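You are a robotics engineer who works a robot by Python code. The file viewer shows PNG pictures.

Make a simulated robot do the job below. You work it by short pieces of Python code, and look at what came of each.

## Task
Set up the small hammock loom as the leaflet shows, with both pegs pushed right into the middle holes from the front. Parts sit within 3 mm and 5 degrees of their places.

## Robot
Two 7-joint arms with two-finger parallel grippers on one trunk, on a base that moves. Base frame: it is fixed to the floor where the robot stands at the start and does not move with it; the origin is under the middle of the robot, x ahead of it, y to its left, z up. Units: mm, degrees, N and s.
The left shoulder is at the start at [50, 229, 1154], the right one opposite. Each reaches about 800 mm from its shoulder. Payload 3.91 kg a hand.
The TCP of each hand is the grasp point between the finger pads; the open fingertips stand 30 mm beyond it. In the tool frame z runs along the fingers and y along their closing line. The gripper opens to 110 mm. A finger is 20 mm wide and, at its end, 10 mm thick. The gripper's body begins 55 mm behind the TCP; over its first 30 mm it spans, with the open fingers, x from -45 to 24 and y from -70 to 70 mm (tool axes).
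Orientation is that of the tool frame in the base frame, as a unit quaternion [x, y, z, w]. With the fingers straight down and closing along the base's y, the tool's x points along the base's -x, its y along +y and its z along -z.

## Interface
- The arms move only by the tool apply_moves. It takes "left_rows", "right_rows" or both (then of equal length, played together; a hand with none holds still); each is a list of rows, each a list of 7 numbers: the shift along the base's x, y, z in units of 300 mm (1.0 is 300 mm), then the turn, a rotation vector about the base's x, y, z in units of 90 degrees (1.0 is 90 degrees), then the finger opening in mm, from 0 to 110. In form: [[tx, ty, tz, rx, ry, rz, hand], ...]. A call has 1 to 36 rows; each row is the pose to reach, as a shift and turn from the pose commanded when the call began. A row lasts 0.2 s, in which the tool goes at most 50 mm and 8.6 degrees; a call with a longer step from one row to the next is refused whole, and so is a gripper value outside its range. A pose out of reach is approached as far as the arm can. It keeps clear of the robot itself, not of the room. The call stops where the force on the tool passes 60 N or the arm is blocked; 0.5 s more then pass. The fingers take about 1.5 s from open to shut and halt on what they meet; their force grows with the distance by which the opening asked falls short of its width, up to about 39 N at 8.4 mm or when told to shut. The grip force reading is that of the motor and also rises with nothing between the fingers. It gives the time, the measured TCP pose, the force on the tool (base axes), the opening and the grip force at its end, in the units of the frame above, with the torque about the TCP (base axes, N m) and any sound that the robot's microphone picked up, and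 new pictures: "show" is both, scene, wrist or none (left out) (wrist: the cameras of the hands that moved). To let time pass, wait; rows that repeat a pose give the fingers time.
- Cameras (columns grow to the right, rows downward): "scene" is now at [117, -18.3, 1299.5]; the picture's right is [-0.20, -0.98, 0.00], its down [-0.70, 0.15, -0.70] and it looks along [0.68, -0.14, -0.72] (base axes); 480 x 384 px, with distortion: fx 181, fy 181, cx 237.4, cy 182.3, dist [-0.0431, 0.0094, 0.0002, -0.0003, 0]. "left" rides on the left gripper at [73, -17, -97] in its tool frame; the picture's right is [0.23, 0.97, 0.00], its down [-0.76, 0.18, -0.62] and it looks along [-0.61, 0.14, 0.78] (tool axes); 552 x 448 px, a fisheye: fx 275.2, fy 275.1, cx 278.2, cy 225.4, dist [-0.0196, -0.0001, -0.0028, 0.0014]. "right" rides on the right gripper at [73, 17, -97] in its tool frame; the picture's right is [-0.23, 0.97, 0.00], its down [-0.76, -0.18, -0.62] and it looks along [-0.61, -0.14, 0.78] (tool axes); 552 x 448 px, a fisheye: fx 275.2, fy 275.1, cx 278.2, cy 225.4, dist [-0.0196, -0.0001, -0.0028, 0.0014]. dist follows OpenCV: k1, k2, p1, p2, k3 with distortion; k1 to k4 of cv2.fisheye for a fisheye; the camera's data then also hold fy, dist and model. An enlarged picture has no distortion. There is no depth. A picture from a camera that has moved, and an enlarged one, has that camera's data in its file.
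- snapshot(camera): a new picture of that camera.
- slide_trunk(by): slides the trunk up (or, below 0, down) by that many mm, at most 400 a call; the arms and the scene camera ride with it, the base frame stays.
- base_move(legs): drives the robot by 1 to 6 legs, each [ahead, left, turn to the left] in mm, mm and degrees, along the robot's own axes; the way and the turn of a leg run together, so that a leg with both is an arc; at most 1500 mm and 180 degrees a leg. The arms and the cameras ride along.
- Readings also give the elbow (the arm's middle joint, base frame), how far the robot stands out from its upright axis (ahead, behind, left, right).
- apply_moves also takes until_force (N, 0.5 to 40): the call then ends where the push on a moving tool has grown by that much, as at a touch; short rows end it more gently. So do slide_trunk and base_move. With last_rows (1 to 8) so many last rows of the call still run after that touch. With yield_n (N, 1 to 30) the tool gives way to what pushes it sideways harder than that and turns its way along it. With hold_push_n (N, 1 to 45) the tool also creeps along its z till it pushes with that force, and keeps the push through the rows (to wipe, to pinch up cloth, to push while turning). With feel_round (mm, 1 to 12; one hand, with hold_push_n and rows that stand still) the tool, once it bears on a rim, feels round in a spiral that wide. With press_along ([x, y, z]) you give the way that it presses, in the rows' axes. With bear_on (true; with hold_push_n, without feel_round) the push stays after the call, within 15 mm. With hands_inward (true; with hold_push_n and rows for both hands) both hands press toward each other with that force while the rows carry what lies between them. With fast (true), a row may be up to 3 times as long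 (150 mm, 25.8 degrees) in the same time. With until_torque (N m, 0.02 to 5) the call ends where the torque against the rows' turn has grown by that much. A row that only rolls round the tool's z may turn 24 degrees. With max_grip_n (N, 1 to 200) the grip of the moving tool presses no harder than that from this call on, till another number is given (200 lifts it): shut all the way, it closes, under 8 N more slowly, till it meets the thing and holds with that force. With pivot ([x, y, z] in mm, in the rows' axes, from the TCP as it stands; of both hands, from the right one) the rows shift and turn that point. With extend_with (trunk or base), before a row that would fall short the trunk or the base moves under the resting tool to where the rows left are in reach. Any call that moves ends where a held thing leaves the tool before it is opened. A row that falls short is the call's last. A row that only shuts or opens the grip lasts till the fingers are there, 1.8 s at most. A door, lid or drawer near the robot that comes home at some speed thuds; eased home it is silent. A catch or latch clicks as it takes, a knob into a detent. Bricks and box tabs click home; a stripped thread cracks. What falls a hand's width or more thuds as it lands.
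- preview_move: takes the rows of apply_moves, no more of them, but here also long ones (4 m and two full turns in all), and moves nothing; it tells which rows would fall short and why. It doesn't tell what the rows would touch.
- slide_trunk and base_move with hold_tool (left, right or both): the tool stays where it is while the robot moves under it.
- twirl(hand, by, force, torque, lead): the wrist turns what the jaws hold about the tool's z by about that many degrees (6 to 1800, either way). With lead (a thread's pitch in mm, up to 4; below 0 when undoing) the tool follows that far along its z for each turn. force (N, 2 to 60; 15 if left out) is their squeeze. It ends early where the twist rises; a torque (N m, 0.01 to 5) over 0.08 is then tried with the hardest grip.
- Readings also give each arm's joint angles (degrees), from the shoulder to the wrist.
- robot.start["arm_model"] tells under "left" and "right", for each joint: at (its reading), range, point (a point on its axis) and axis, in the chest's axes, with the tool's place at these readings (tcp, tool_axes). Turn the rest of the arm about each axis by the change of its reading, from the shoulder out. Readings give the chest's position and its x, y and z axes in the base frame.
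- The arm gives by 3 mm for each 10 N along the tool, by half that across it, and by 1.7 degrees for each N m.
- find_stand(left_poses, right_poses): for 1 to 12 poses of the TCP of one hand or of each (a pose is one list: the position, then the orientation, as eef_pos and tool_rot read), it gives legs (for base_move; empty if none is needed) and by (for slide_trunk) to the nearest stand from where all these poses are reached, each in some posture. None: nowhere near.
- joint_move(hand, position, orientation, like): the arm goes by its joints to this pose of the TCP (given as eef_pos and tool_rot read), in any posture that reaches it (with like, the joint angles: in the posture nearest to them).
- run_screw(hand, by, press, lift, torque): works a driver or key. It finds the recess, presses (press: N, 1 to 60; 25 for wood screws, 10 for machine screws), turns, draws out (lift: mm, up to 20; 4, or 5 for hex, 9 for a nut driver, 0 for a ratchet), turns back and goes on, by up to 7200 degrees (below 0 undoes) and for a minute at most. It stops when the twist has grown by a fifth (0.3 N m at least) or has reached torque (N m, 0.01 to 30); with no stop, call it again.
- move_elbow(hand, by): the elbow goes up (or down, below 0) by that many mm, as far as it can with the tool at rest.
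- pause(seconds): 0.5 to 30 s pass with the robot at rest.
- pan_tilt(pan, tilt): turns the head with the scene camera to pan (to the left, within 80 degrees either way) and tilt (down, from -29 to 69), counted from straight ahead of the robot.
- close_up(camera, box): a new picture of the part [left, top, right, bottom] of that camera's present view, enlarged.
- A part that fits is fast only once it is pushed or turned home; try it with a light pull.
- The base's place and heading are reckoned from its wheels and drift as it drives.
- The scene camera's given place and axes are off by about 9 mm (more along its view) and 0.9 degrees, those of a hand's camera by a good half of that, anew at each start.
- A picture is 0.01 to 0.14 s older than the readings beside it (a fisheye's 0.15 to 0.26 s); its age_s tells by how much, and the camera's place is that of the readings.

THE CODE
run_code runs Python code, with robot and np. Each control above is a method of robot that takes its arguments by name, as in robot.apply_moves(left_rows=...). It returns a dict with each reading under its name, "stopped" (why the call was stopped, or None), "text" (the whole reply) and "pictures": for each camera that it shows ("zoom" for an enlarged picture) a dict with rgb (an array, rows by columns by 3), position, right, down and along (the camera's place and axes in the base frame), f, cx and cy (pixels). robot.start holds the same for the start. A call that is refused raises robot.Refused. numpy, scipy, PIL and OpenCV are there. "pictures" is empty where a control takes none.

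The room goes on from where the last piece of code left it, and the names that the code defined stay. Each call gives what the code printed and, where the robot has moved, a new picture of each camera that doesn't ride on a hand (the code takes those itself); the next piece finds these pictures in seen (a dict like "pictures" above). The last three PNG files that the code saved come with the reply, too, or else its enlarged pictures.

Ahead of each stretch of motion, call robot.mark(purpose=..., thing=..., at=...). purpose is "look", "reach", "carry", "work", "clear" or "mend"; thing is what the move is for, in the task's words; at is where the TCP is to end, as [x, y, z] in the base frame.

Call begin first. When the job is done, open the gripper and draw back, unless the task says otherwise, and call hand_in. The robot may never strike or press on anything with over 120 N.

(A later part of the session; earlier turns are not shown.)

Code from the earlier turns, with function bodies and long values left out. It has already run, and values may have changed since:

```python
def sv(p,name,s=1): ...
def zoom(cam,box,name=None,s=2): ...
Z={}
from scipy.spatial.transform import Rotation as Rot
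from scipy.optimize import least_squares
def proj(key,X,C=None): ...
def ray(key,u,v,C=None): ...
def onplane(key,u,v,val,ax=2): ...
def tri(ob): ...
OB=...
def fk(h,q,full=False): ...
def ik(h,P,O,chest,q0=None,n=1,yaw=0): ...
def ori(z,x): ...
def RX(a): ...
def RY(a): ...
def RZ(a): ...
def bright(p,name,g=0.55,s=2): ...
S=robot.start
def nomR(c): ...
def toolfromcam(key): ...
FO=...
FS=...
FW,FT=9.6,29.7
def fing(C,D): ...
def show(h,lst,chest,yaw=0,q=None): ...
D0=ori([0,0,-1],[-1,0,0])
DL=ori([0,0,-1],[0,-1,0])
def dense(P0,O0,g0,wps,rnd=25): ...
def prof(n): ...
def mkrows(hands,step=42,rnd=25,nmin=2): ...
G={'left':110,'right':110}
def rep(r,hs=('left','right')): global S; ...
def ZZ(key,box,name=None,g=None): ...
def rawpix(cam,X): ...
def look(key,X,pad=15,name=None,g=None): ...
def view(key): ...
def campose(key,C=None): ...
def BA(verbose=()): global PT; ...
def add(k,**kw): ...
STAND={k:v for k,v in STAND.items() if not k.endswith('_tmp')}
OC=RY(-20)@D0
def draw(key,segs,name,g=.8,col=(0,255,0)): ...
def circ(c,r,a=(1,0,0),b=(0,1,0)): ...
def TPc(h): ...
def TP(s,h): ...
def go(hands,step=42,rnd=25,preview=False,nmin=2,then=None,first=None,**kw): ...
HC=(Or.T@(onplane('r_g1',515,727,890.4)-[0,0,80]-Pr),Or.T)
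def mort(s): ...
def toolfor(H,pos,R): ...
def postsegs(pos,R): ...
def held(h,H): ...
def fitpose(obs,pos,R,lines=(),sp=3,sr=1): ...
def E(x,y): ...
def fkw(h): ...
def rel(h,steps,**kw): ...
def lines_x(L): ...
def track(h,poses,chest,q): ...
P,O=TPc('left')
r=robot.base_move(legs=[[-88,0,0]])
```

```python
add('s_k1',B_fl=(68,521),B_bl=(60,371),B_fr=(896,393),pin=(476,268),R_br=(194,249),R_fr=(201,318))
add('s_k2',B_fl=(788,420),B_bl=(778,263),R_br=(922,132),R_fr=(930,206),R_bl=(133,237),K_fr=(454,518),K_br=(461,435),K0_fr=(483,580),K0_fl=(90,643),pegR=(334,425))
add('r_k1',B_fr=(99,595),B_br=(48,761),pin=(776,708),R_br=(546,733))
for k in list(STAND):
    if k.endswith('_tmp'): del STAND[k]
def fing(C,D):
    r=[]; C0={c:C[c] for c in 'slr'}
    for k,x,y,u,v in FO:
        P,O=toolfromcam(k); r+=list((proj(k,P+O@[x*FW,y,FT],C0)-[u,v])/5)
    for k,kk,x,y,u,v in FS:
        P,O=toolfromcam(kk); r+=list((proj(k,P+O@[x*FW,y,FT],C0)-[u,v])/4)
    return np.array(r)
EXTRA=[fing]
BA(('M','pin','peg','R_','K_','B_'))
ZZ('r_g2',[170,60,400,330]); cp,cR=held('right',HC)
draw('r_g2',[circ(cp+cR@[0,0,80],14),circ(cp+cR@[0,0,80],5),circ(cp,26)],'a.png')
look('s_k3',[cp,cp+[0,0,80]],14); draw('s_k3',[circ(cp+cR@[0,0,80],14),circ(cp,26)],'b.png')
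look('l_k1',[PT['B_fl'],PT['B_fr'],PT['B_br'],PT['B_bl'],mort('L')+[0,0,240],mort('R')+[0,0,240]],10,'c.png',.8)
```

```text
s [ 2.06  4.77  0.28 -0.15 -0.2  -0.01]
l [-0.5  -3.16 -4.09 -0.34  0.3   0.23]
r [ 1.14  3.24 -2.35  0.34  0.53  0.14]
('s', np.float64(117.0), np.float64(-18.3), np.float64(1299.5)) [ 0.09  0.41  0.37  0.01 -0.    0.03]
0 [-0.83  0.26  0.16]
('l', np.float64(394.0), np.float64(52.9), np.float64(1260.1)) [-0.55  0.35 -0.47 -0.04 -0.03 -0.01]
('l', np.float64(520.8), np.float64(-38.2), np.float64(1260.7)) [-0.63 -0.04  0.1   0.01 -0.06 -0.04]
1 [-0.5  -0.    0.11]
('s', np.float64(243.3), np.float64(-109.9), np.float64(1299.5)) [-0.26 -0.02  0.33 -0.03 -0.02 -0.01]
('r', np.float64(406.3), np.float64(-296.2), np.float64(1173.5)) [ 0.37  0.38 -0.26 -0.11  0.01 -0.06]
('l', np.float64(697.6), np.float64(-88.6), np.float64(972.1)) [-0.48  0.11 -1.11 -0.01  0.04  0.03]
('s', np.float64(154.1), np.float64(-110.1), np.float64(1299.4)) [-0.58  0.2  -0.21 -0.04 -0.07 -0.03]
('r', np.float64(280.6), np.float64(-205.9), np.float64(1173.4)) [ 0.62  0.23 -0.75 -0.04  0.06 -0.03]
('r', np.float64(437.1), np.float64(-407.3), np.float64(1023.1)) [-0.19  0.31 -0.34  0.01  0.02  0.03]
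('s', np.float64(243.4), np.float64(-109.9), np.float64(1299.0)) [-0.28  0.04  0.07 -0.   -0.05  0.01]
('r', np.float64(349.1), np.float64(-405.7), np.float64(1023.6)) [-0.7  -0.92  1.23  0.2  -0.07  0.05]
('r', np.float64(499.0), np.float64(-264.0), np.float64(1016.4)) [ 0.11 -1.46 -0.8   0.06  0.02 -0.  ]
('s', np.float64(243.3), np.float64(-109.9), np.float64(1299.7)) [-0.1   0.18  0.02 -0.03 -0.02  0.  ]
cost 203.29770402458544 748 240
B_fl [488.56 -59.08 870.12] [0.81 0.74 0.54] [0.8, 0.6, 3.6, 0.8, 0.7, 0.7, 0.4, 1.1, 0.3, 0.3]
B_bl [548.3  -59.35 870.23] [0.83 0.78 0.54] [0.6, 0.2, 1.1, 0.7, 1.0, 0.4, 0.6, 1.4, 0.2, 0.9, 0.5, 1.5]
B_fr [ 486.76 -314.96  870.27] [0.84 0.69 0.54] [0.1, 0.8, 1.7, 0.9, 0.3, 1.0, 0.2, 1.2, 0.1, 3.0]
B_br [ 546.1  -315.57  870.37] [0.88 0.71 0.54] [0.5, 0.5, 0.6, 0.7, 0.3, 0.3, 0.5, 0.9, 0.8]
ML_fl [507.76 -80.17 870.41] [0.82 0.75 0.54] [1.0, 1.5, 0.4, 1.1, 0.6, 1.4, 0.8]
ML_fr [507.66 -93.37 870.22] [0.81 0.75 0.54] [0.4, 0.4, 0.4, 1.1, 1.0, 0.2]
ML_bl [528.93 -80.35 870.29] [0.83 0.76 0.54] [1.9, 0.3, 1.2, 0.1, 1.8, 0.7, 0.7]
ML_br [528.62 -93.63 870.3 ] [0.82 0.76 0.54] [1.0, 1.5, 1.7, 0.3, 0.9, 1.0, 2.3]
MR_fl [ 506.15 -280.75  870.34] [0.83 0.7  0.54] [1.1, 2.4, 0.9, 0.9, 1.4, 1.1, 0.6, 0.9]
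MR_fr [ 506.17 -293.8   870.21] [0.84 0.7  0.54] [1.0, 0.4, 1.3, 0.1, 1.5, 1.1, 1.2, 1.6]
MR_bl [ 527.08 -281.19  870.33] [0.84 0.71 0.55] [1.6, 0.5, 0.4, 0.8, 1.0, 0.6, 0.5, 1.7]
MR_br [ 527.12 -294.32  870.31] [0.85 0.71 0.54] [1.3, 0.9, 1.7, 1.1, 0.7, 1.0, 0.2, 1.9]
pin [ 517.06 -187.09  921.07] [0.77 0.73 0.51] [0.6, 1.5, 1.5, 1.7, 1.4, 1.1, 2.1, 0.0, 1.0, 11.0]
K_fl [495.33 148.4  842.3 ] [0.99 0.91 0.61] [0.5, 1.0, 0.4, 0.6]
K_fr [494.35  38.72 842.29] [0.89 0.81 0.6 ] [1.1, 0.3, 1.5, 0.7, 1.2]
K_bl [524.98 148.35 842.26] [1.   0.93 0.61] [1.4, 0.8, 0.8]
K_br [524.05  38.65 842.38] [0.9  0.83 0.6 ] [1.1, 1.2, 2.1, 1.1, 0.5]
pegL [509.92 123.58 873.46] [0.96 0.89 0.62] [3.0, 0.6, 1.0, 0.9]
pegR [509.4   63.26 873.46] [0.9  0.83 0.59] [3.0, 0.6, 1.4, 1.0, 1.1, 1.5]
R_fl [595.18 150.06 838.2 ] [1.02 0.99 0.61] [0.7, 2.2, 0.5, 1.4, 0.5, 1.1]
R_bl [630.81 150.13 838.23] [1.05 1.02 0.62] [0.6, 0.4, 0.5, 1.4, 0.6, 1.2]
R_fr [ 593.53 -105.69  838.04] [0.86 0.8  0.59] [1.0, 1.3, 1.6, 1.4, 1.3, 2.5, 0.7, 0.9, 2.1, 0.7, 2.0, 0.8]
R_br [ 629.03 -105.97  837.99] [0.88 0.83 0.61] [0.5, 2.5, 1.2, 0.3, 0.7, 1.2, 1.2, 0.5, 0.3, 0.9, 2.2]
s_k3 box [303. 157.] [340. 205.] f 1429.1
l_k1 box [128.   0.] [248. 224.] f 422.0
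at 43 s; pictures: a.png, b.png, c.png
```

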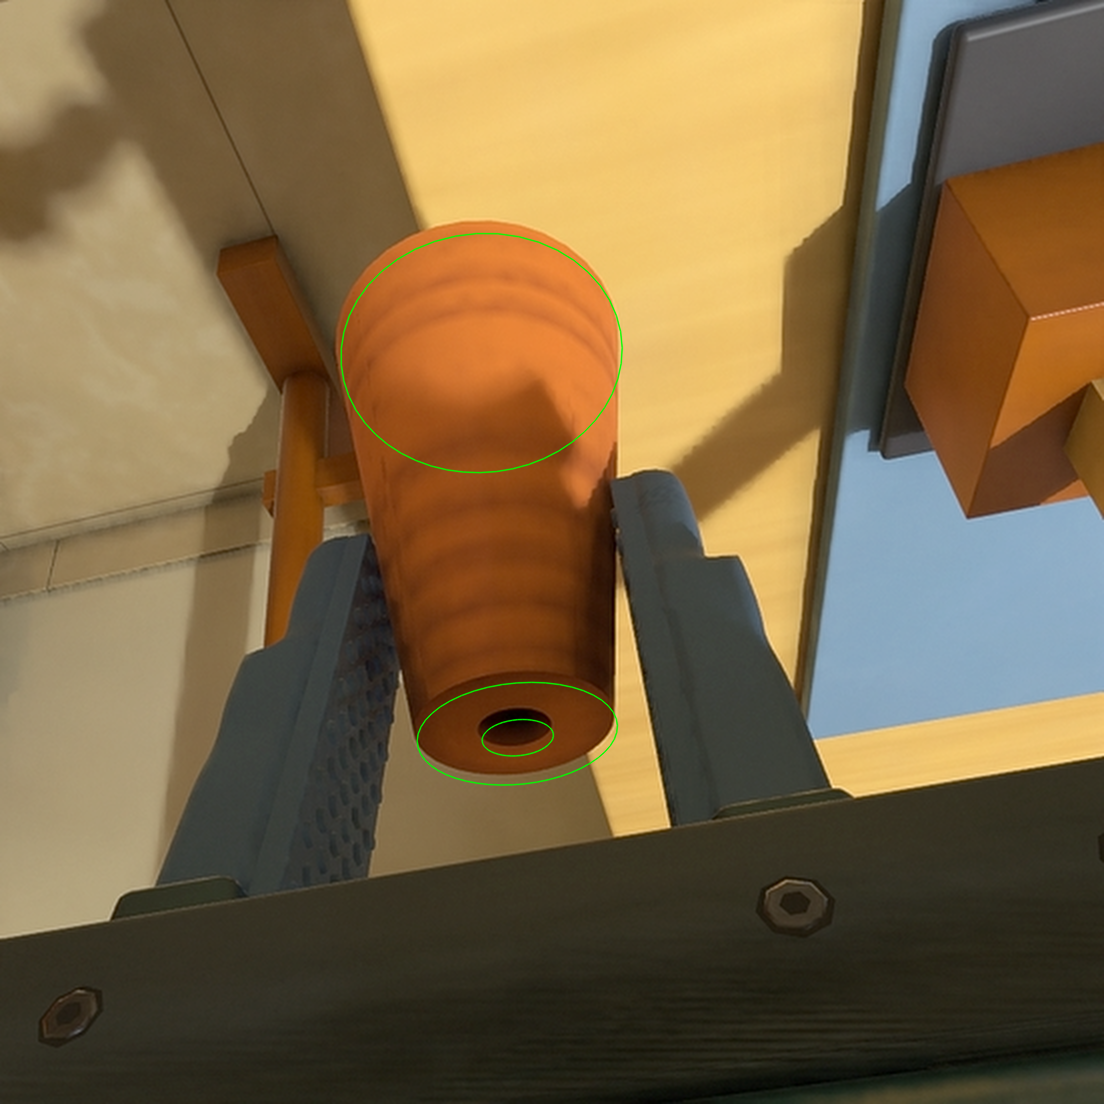

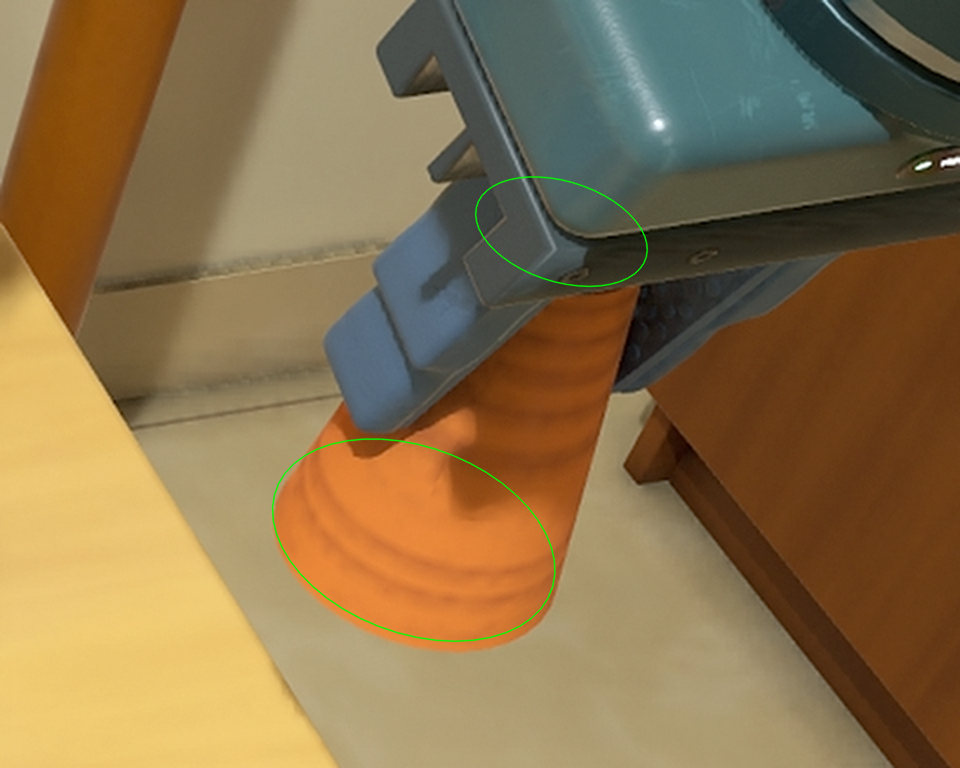

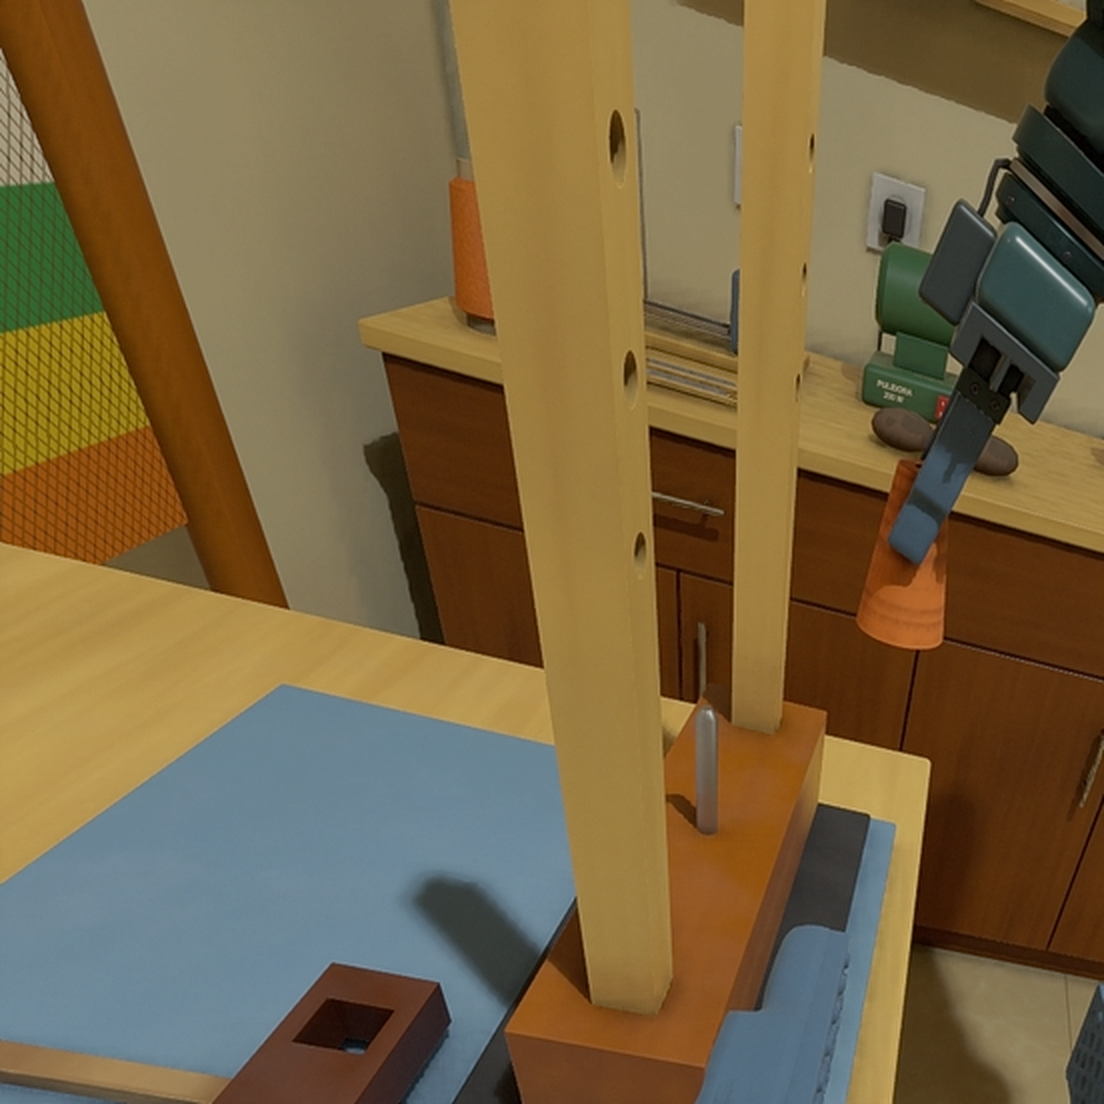

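```python
OB['pin']=[o for o in OB['pin'] if o[0]!='r_k1']
add('l_k1',B_bl=(505,1031),B_fr=(826,711),pin=(707,707),R_br=(333,962),R_fr=(439,981),HR_br=(327,997),HR_fr=(394,1009),HR_bl=(292,1041),HR_fl=(364,1055))
BA(('pin','peg'))
P,O=TPc('right'); pinc=(mort('L')+mort('R'))/2; pinc[2]=PT['pin'][2]; print(pinc)
Pt,Ot=toolfor(HC,pinc+[0,0,7],np.eye(3))
plan={'right':[([438,-330,995],Ot,24),([438,Pt[1]+5,Pt[2]+8],Ot,24),(Pt+[-20,0,5],Ot,24),(Pt,Ot,24)]}
rows=mkrows(plan,step=36,rnd=18); pv=robot.preview_move(**rows)['text']; print(pv,(P+np.array(rows['right_rows'])[:,:3]*300).round(0).tolist())
if pv.startswith('every row'):
    robot.mark(purpose='carry',thing='yarn cone to the pin',at=(Pt-[0,0,58]).round().tolist())
    r=go(plan,step=36,rnd=18); bx=[pinc+[x,y,z] for x in (-30,30) for y in (-30,30) for z in (-50,90)]
    look('l_m1',bx,3,'a.png',.8); look('s_m1',bx,3,'b.png',.8); look('r_m1',bx,3,'c.png',.8)
```

```text
s [ 2.23  4.76  0.27 -0.15 -0.2  -0.01]
l [-0.45 -3.06 -4.33 -0.32  0.25  0.19]
r [ 1.07  3.11 -2.76  0.26  0.55  0.1 ]
('s', np.float64(117.0), np.float64(-18.3), np.float64(1299.5)) [ 0.08  0.41  0.38  0.01 -0.    0.02]
0 [-0.88 -0.2   0.13]
('l', np.float64(394.0), np.float64(52.9), np.float64(1260.1)) [-0.55  0.17 -0.34 -0.04  0.   -0.  ]
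('l', np.float64(520.8), np.float64(-38.2), np.float64(1260.7)) [-0.69 -0.1   0.26  0.02 -0.02 -0.02]
1 [-0.68 -0.44  0.09]
('s', np.float64(243.3), np.float64(-109.9), np.float64(1299.5)) [-0.28 -0.07  0.33 -0.03 -0.02 -0.01]
('r', np.float64(406.3), np.float64(-296.2), np.float64(1173.5)) [ 0.31  0.47 -0.03 -0.06  0.02 -0.03]
('l', np.float64(697.6), np.float64(-88.6), np.float64(972.1)) [-0.01  0.34 -1.12 -0.01  0.06  0.04]
('s', np.float64(154.1), np.float64(-110.1), np.float64(1299.4)) [-0.25  0.17 -0.27 -0.03 -0.03 -0.02]
('l', np.float64(442.7), np.float64(121.7), np.float64(1070.9)) [-1.48  0.27 -0.4  -0.02 -0.17 -0.05]
('r', np.float64(280.6), np.float64(-205.9), np.float64(1173.4)) [ 0.6   0.17 -0.52  0.    0.06 -0.01]
('r', np.float64(437.1), np.float64(-407.3), np.float64(1023.1)) [-0.05  0.49 -0.36  0.01  0.02  0.05]
('s', np.float64(243.4), np.float64(-109.9), np.float64(1299.0)) [-0.27  0.02  0.06  0.   -0.05  0.01]
('r', np.float64(349.1), np.float64(-405.7), np.float64(1023.6)) [-1.45 -1.22  0.02  0.06 -0.09 -0.05]
('r', np.float64(499.0), np.float64(-264.0), np.float64(1016.4)) [ 0.14 -1.38 -0.77  0.06  0.02  0.  ]
('s', np.float64(243.3), np.float64(-109.9), np.float64(1299.7)) [-0.06  0.13  0.04 -0.03 -0.02  0.  ]
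cost 183.6276873747366 770 246
pin [ 516.95 -188.    921.18] [0.68 0.6  0.47] [0.7, 1.7, 1.9, 1.0, 0.7, 1.1, 0.7, 0.2, 0.7, 0.4]
pegL [509.63 122.61 873.84] [0.79 0.67 0.58] [3.1, 0.6, 1.0, 0.8]
pegR [509.09  62.35 873.84] [0.75 0.63 0.56] [3.1, 0.6, 1.3, 1.0, 1.1, 1.5]
[ 517.02 -187.92  921.18]
every row is in reach [[450.0, -412.0, 962.0], [447.0, -391.0, 970.0], [442.0, -360.0, 983.0], [439.0, -329.0, 993.0], [438.0, -296.0, 999.0], [438.0, -262.0, 1003.0], [438.0, -229.0, 1007.0], [440.0, -198.0, 1011.0], [459.0, -185.0, 1011.0], [483.0, -186.0, 1009.0], [500.0, -187.0, 1006.0], [508.0, -187.0, 1005.0]]
t 46.2 stopped None
right [507.8, -187.2, 1001.8] F [0.3, 0.5, -0.3] M [0.04, 0.0, 0.01] w 36.8 38.9 q [84.0, 32.7, -77.8, 110.6, -111.2, 95.4, -105.4] el [356.5, -471.4, 1129.0]
  >> right joints allow a turn about the tool's z of: [290.0, -70.0]
  >> stops so far: 1
chest [35.5, -91.0, 1152.2]
 err right [-0.13 -1.85 -3.37] [ 0.04 -0.07  0.21] cam-tcp [ 507.73 -188.74 1001.22]
l_m1 box [165.  29.] [241. 159.] f 776.9
s_m1 box [222. 143.] [256. 202.] f 1174.4
r_m1 box [190.  47.] [347. 279.] f 546.8
at 46 s; pictures: scene, a.png, b.png, c.png
```

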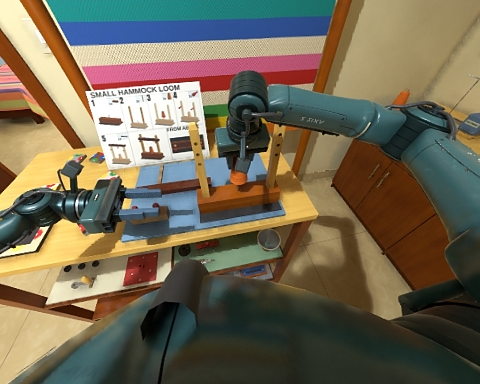

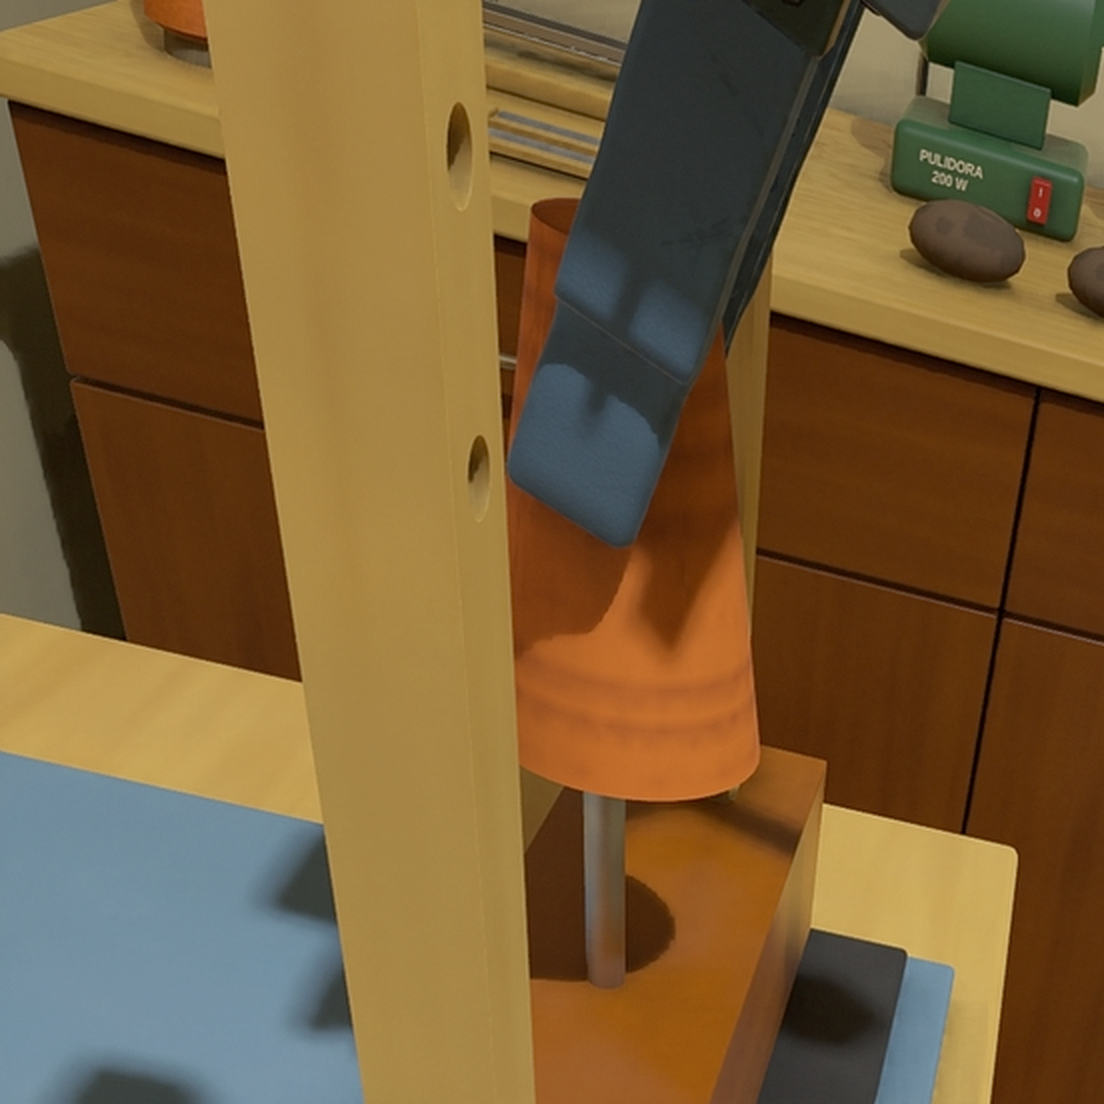

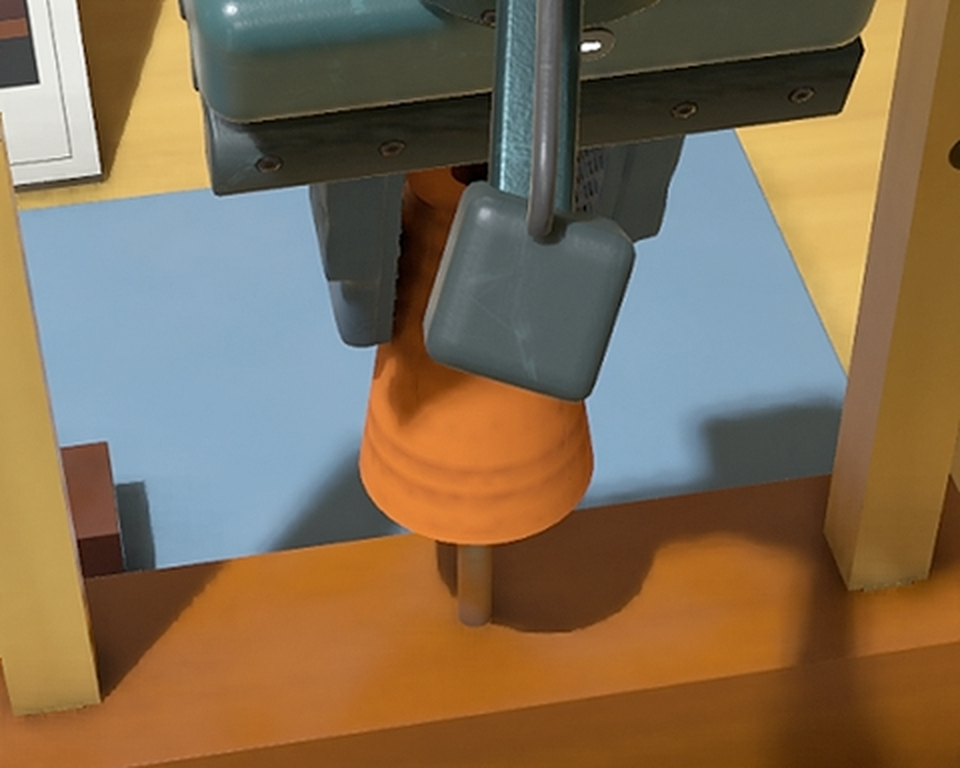

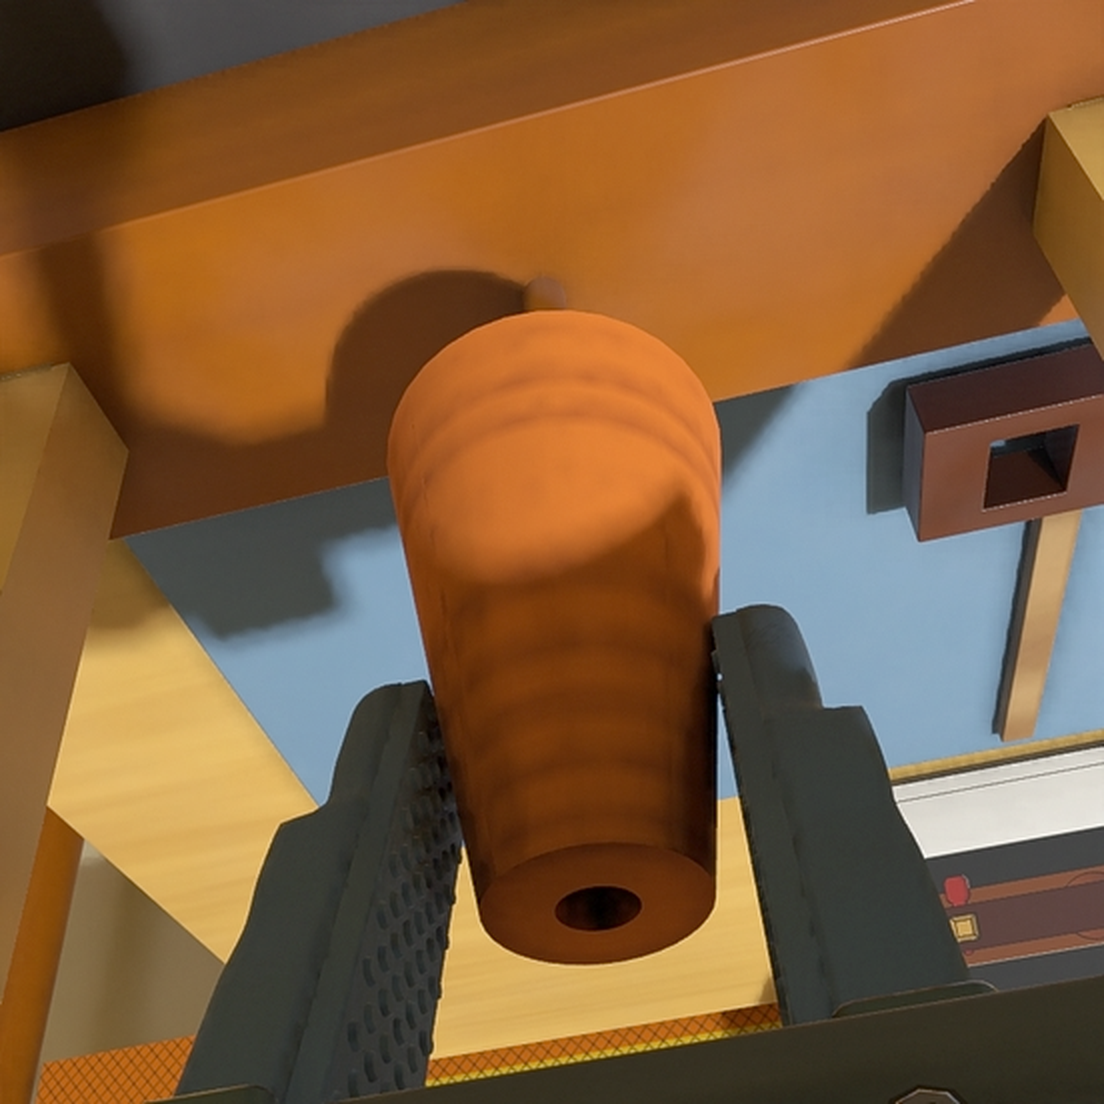

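```python
rim={'l_m1':([(522,767),(583,792),(660,802),(725,793),(759,762)],(606,979)),'s_m1':([(359,465),(400,525),(480,545),(560,520),(594,460)],(475,616)),'r_m1':([(388,460),(440,350),(555,309),(670,358),(721,460)],(545,296))}
pb=pinc.copy(); pb[2]=mort('L')[2]
def f(c):
    r=[]
    for k,(pts,ref) in rim.items():
        d=np.array(ref)-proj(k,pb)
        for p in pts: r.append(np.linalg.norm(onplane(k,*(p-d),c[2])[:2]-c[:2])-26)
    return r
s=least_squares(f,pinc); print(s.x-pinc,s.fun,[np.array(v[1])-proj(k,pb) for k,v in rim.items()]); dC=s.x-pinc
```

```text
[-3.13 -0.2   4.8 ] [-0.36  0.07  0.24  0.67  0.62  0.71  0.05 -0.48 -0.82 -0.41  0.04  0.37  0.19 -1.34 -0.54] [array([11.06,  2.78]), array([ 3.48, -1.35]), array([-2.28, 11.12])]
at 46 s; pictures: none, as the robot has not moved
```

```python
r=rel('right',[[3.8,.2,-z] for z in (0,.5,3,7,12,17,22,27,32,37,42,47,51,54,57,59,61)],until_force=5)
look('l_m2',bx,3,'a.png',.8); look('s_m2',bx,3,'b.png',.8)
```

```text
t 50.1 stopped stopped in row 17 (right hand): the force on the tool changed by as much as was asked; the commanded pose now lies on the row's line, as far along as the tool got
right [512.3, -186.2, 946.0] F [-1.8, -1.5, 0.5] M [0.03, 0.04, 0.0] w 36.8 39.1 q [78.8, 32.9, -82.0, 109.6, -117.5, 89.9, -105.1] el [355.6, -471.8, 1101.7]
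  >> right joints allow a turn about the tool's z of: [300.0, -70.0]
  >> stops so far: 1
  >> stopped in row 17 (right hand): the force on the tool changed by as much as was asked; the commanded pose now lies on the row's line, as far along as the tool got
chest [35.3, -91.0, 1152.2]
moved [  4.25  -0.36 -53.56] now [ 511.99 -189.11  947.66]
l_m2 box [165.  29.] [241. 159.] f 776.9
s_m2 box [222. 143.] [256. 202.] f 1174.4
at 50 s; pictures: scene, a.png, b.png
```

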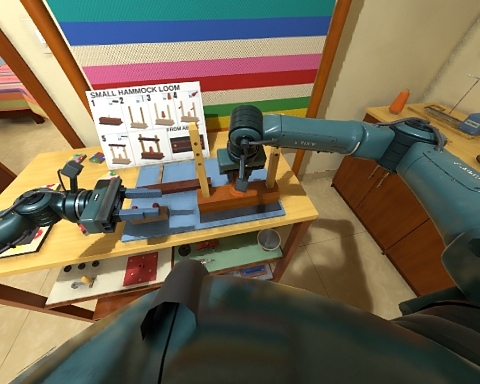

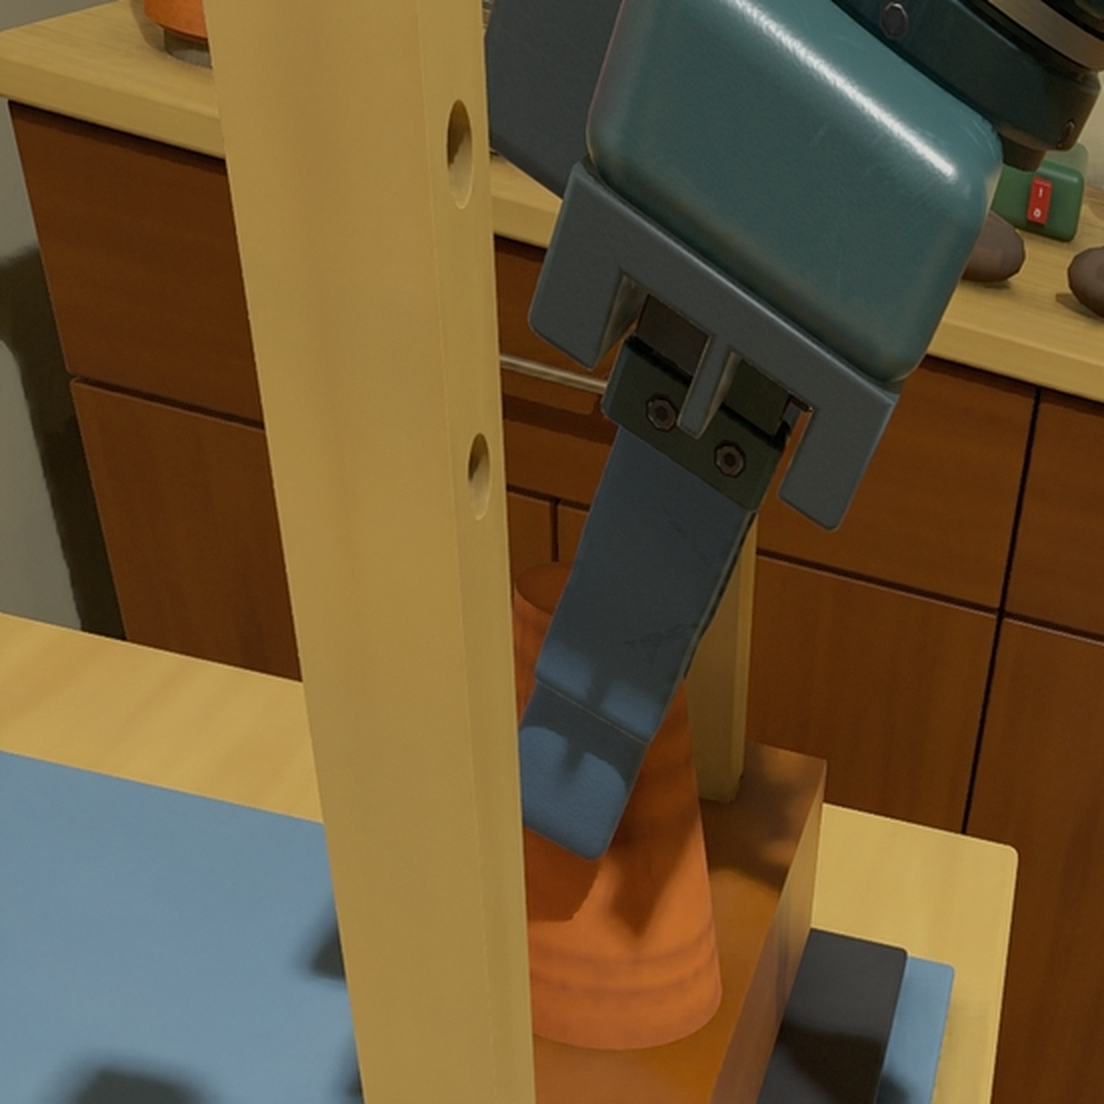

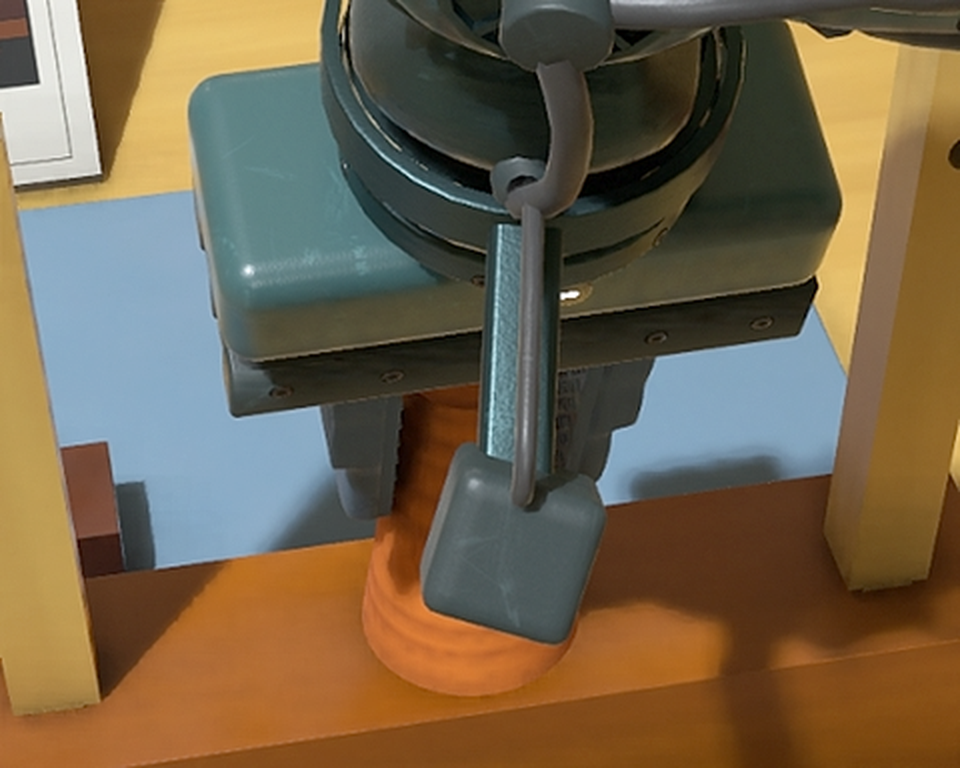

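```python
P,O=TPc('right'); ORp=RZ(20)@RY(-45)@D0
plan={'right':[(P+[-22,0,40],O,58),([425,-192,1015],O,58),([415,-445,1095],ORp,58)]}
G['right']=58; pv=robot.preview_move(**mkrows(plan,rnd=18))['text']; print(pv)
if pv.startswith('every row'):
    robot.mark(purpose='clear',thing='yarn cone',at=[415,-445,1095])
    r=go(plan,first={'right':58},rnd=18)
b=45; OI=RZ(-.45)@ori([1,-1,0],[0,1,0]); OPG=RZ(-50)@RY(-b)@D0
GPG=PT['pegR']-[0,0,11]-20*OPG[:,2]; PRE=GPG-35*OPG[:,2]+[0,0,15]
ch=np.array(S['chest position']); e,qg,el=ik('left',PRE,OPG,ch,[45,58,-55,118,62,-50,5])[0]; print(e,qg,el,PRE)
q0=np.array(S['left_joint angles'])
for t in np.linspace(0,1,9):
    p,o,pts=fk('left',q0+(qg-q0)*t,True); print((p+ch+30*o[:,2]).round(0),o[:,2],(p+ch+o@[73,-17,-97]).round(0))
```

```text
every row is in reach
t 53.3 stopped None
right [414.3, -443.8, 1094.0] F [0.3, -0.6, 0.3] M [-0.04, -0.02, 0.02] w 58.1 0.1 q [80.7, 105.0, -64.1, 134.5, -86.2, 56.5, -166.2] el [30.2, -624.1, 1170.7]
  >> right joints allow a turn about the tool's z of: [330.0, 0.0]
  >> stops so far: 1
chest [35.4, -91.0, 1152.2]
 err right [0.88 1.29 1.05] [-0.17  0.14 -0.34] cam-tcp [ 415.88 -443.71 1096.05]
0.0004199740751246403 [ 39.37  64.51 -51.77 121.46  69.09 -47.36  -0.72] [ 188.55  411.06 1045.93] [484.1   92.14 916.73]
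[425.   8. 977.] [-0.01 -0.99 -0.17] [ 443.  121. 1070.]
[ 464.    5. 1016.] [ 0.18 -0.98 -0.01] [ 480.  136. 1082.]
[ 505.   14. 1040.] [ 0.38 -0.92  0.07] [ 510.  157. 1075.]
[ 540.   32. 1045.] [ 0.56 -0.82  0.08] [ 529.  178. 1053.]
[ 566.   51. 1032.] [ 0.69 -0.72 -0.  ] [ 531.  194. 1019.]
[ 577.   67. 1003.] [ 0.76 -0.63 -0.16] [516. 199. 983.]
[570.  77. 966.] [ 0.74 -0.57 -0.35] [484. 196. 952.]
[543.  79. 927.] [ 0.64 -0.54 -0.54] [442. 186. 935.]
[498.  76. 896.] [ 0.45 -0.54 -0.71] [394. 173. 934.]
at 53 s; pictures: scene
```

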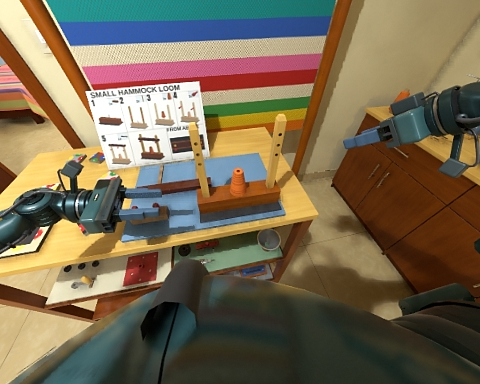

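```python
robot.mark(purpose='reach',thing='first peg',at=GPG.round().tolist())
r=robot.joint_move(hand='left',position=PRE.tolist(),orientation=Rot.from_matrix(OPG).as_quat().tolist(),like=qg.tolist()); rep(r,['left']); P,O=TPc('left'); print(P-PRE,Rot.from_matrix(O@OPG.T).as_rotvec(degrees=True))
look('l_n1',[PT[k] for k in ('K_fl','K_fr','K_bl','K_br','pegL','pegR','K0_fl','K0_fr')],14,'a.png',.7)
look('s_n1',[PT[k] for k in ('K_fl','K_fr','K_bl','K_br','pegL','pegR','K0_fl','K0_fr')]+[P],8,'b.png',.7)
look('r_n1',[mort('L')+[0,0,240],mort('R')+[0,0,240],mort('L')+[0,0,100],mort('R')+[0,0,100]],15,'c.png',.8)
```

```text
t 56.1 stopped None
left [484.2, 91.3, 916.3] F [0.1, 0.7, -0.4] M [-0.03, 0.0, 0.01] w 42.6 0.0 q [39.5, 64.9, -52.3, 121.7, 69.1, -46.7, -0.4] el [187.9, 407.9, 1046.1]
  >> stops so far: 1
chest [35.5, -91.0, 1152.6]
[-2.12 -0.04  0.05] [-0.28  0.1   0.15]
l_n1 box [233.  30.] [435. 180.] f 531.5
s_n1 box [120. 197.] [177. 233.] f 1472.4
r_n1 box [363.  93.] [520. 246.] f 491.8
at 56 s; pictures: scene, a.png, b.png, c.png
```

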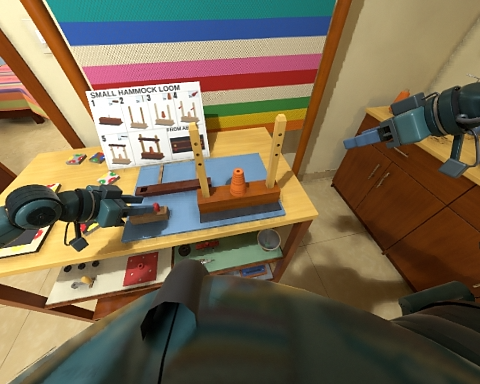

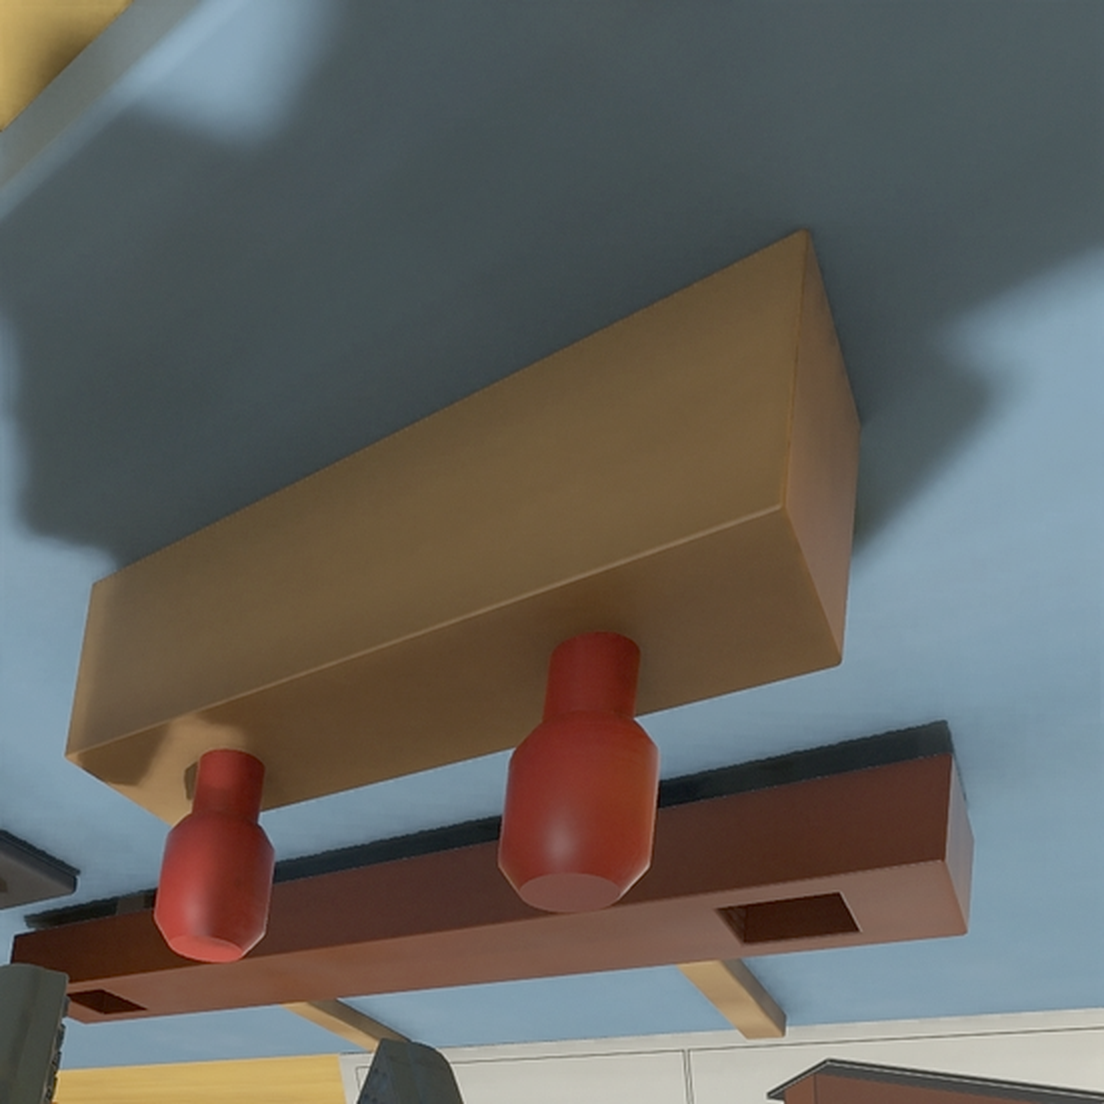

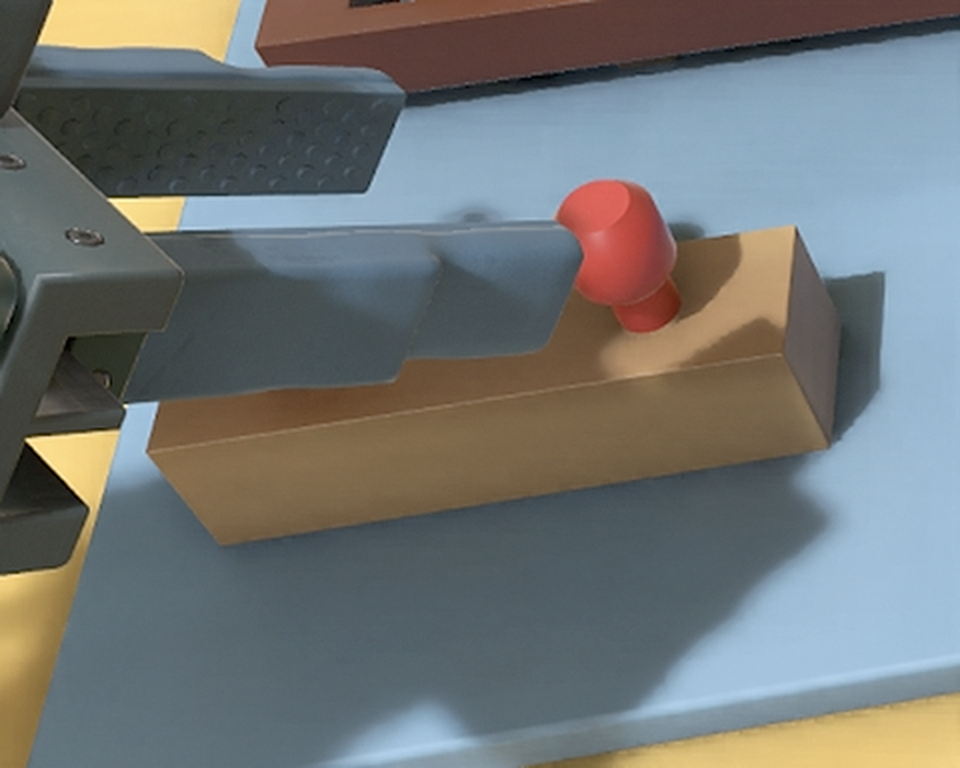

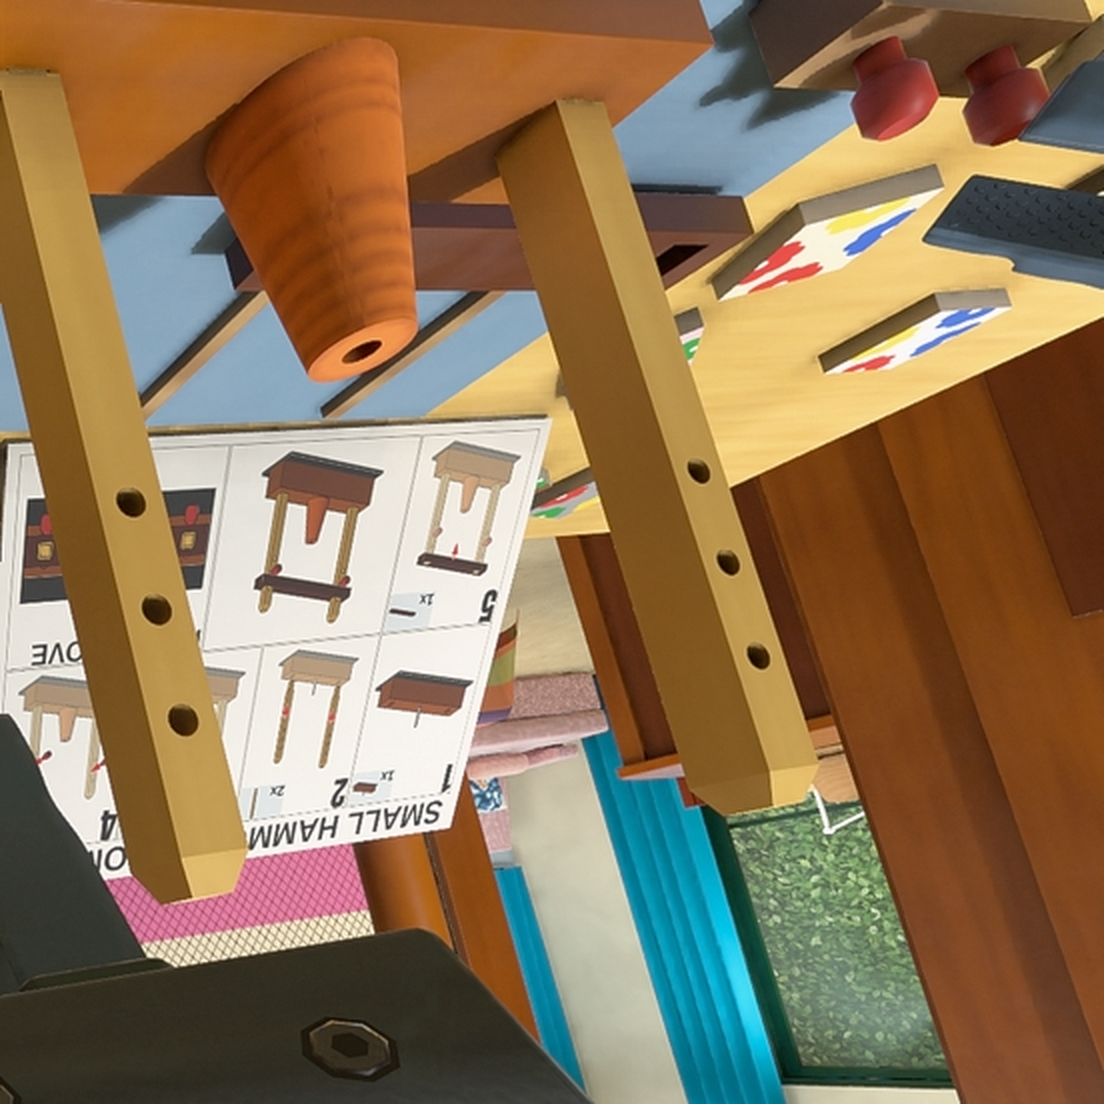

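```python
look('s_n2',[mort('L')+[0,0,240],mort('R')+[0,0,240],mort('L')+[0,0,100],mort('R')+[0,0,100]],6,'b.png',1)
print(proj('l_n1',PT['pegR']),proj('l_n1',PT['pegL']),proj('l_n1',PT['K_fl']),proj('l_n1',PT['K_fr']))
PROF=[(0,5.7),(4,9.2),(18,9.2),(22,5.5),(31.5,5.5),(31.5,3.6),(59,3.6)]
def pegsegs(top,d,prof=None):
    d=np.array(d,float); a=np.cross(d,[.3,.9,.1]); a/=np.linalg.norm(a); b=np.cross(d,a)
    return [circ(np.array(top)+s*d,r,a,b) for s,r in (prof or PROF)]
def nearest(key,u,v,X): o,d=ray(key,u,v); return o+d*((X-o)@d)
pR=nearest('l_n1',206,948,PT['pegR']); pL=nearest('l_n1',570,892,PT['pegL']); print(pR-PT['pegR'],pL-PT['pegL'])
draw('l_n1',pegsegs(pR,[0,0,-1])+pegsegs(pL,[0,0,-1]),'a.png')
```

```text
s_n2 box [186. 108.] [288. 177.] f 842.8
[228.06 961.58] [597.89 915.5 ] [819.88 541.56] [ 91.55 768.96]
[-3.06 -2.43 -1.4 ] [-2.55 -2.86 -2.43]
at 56 s; pictures: b.png, a.png
```

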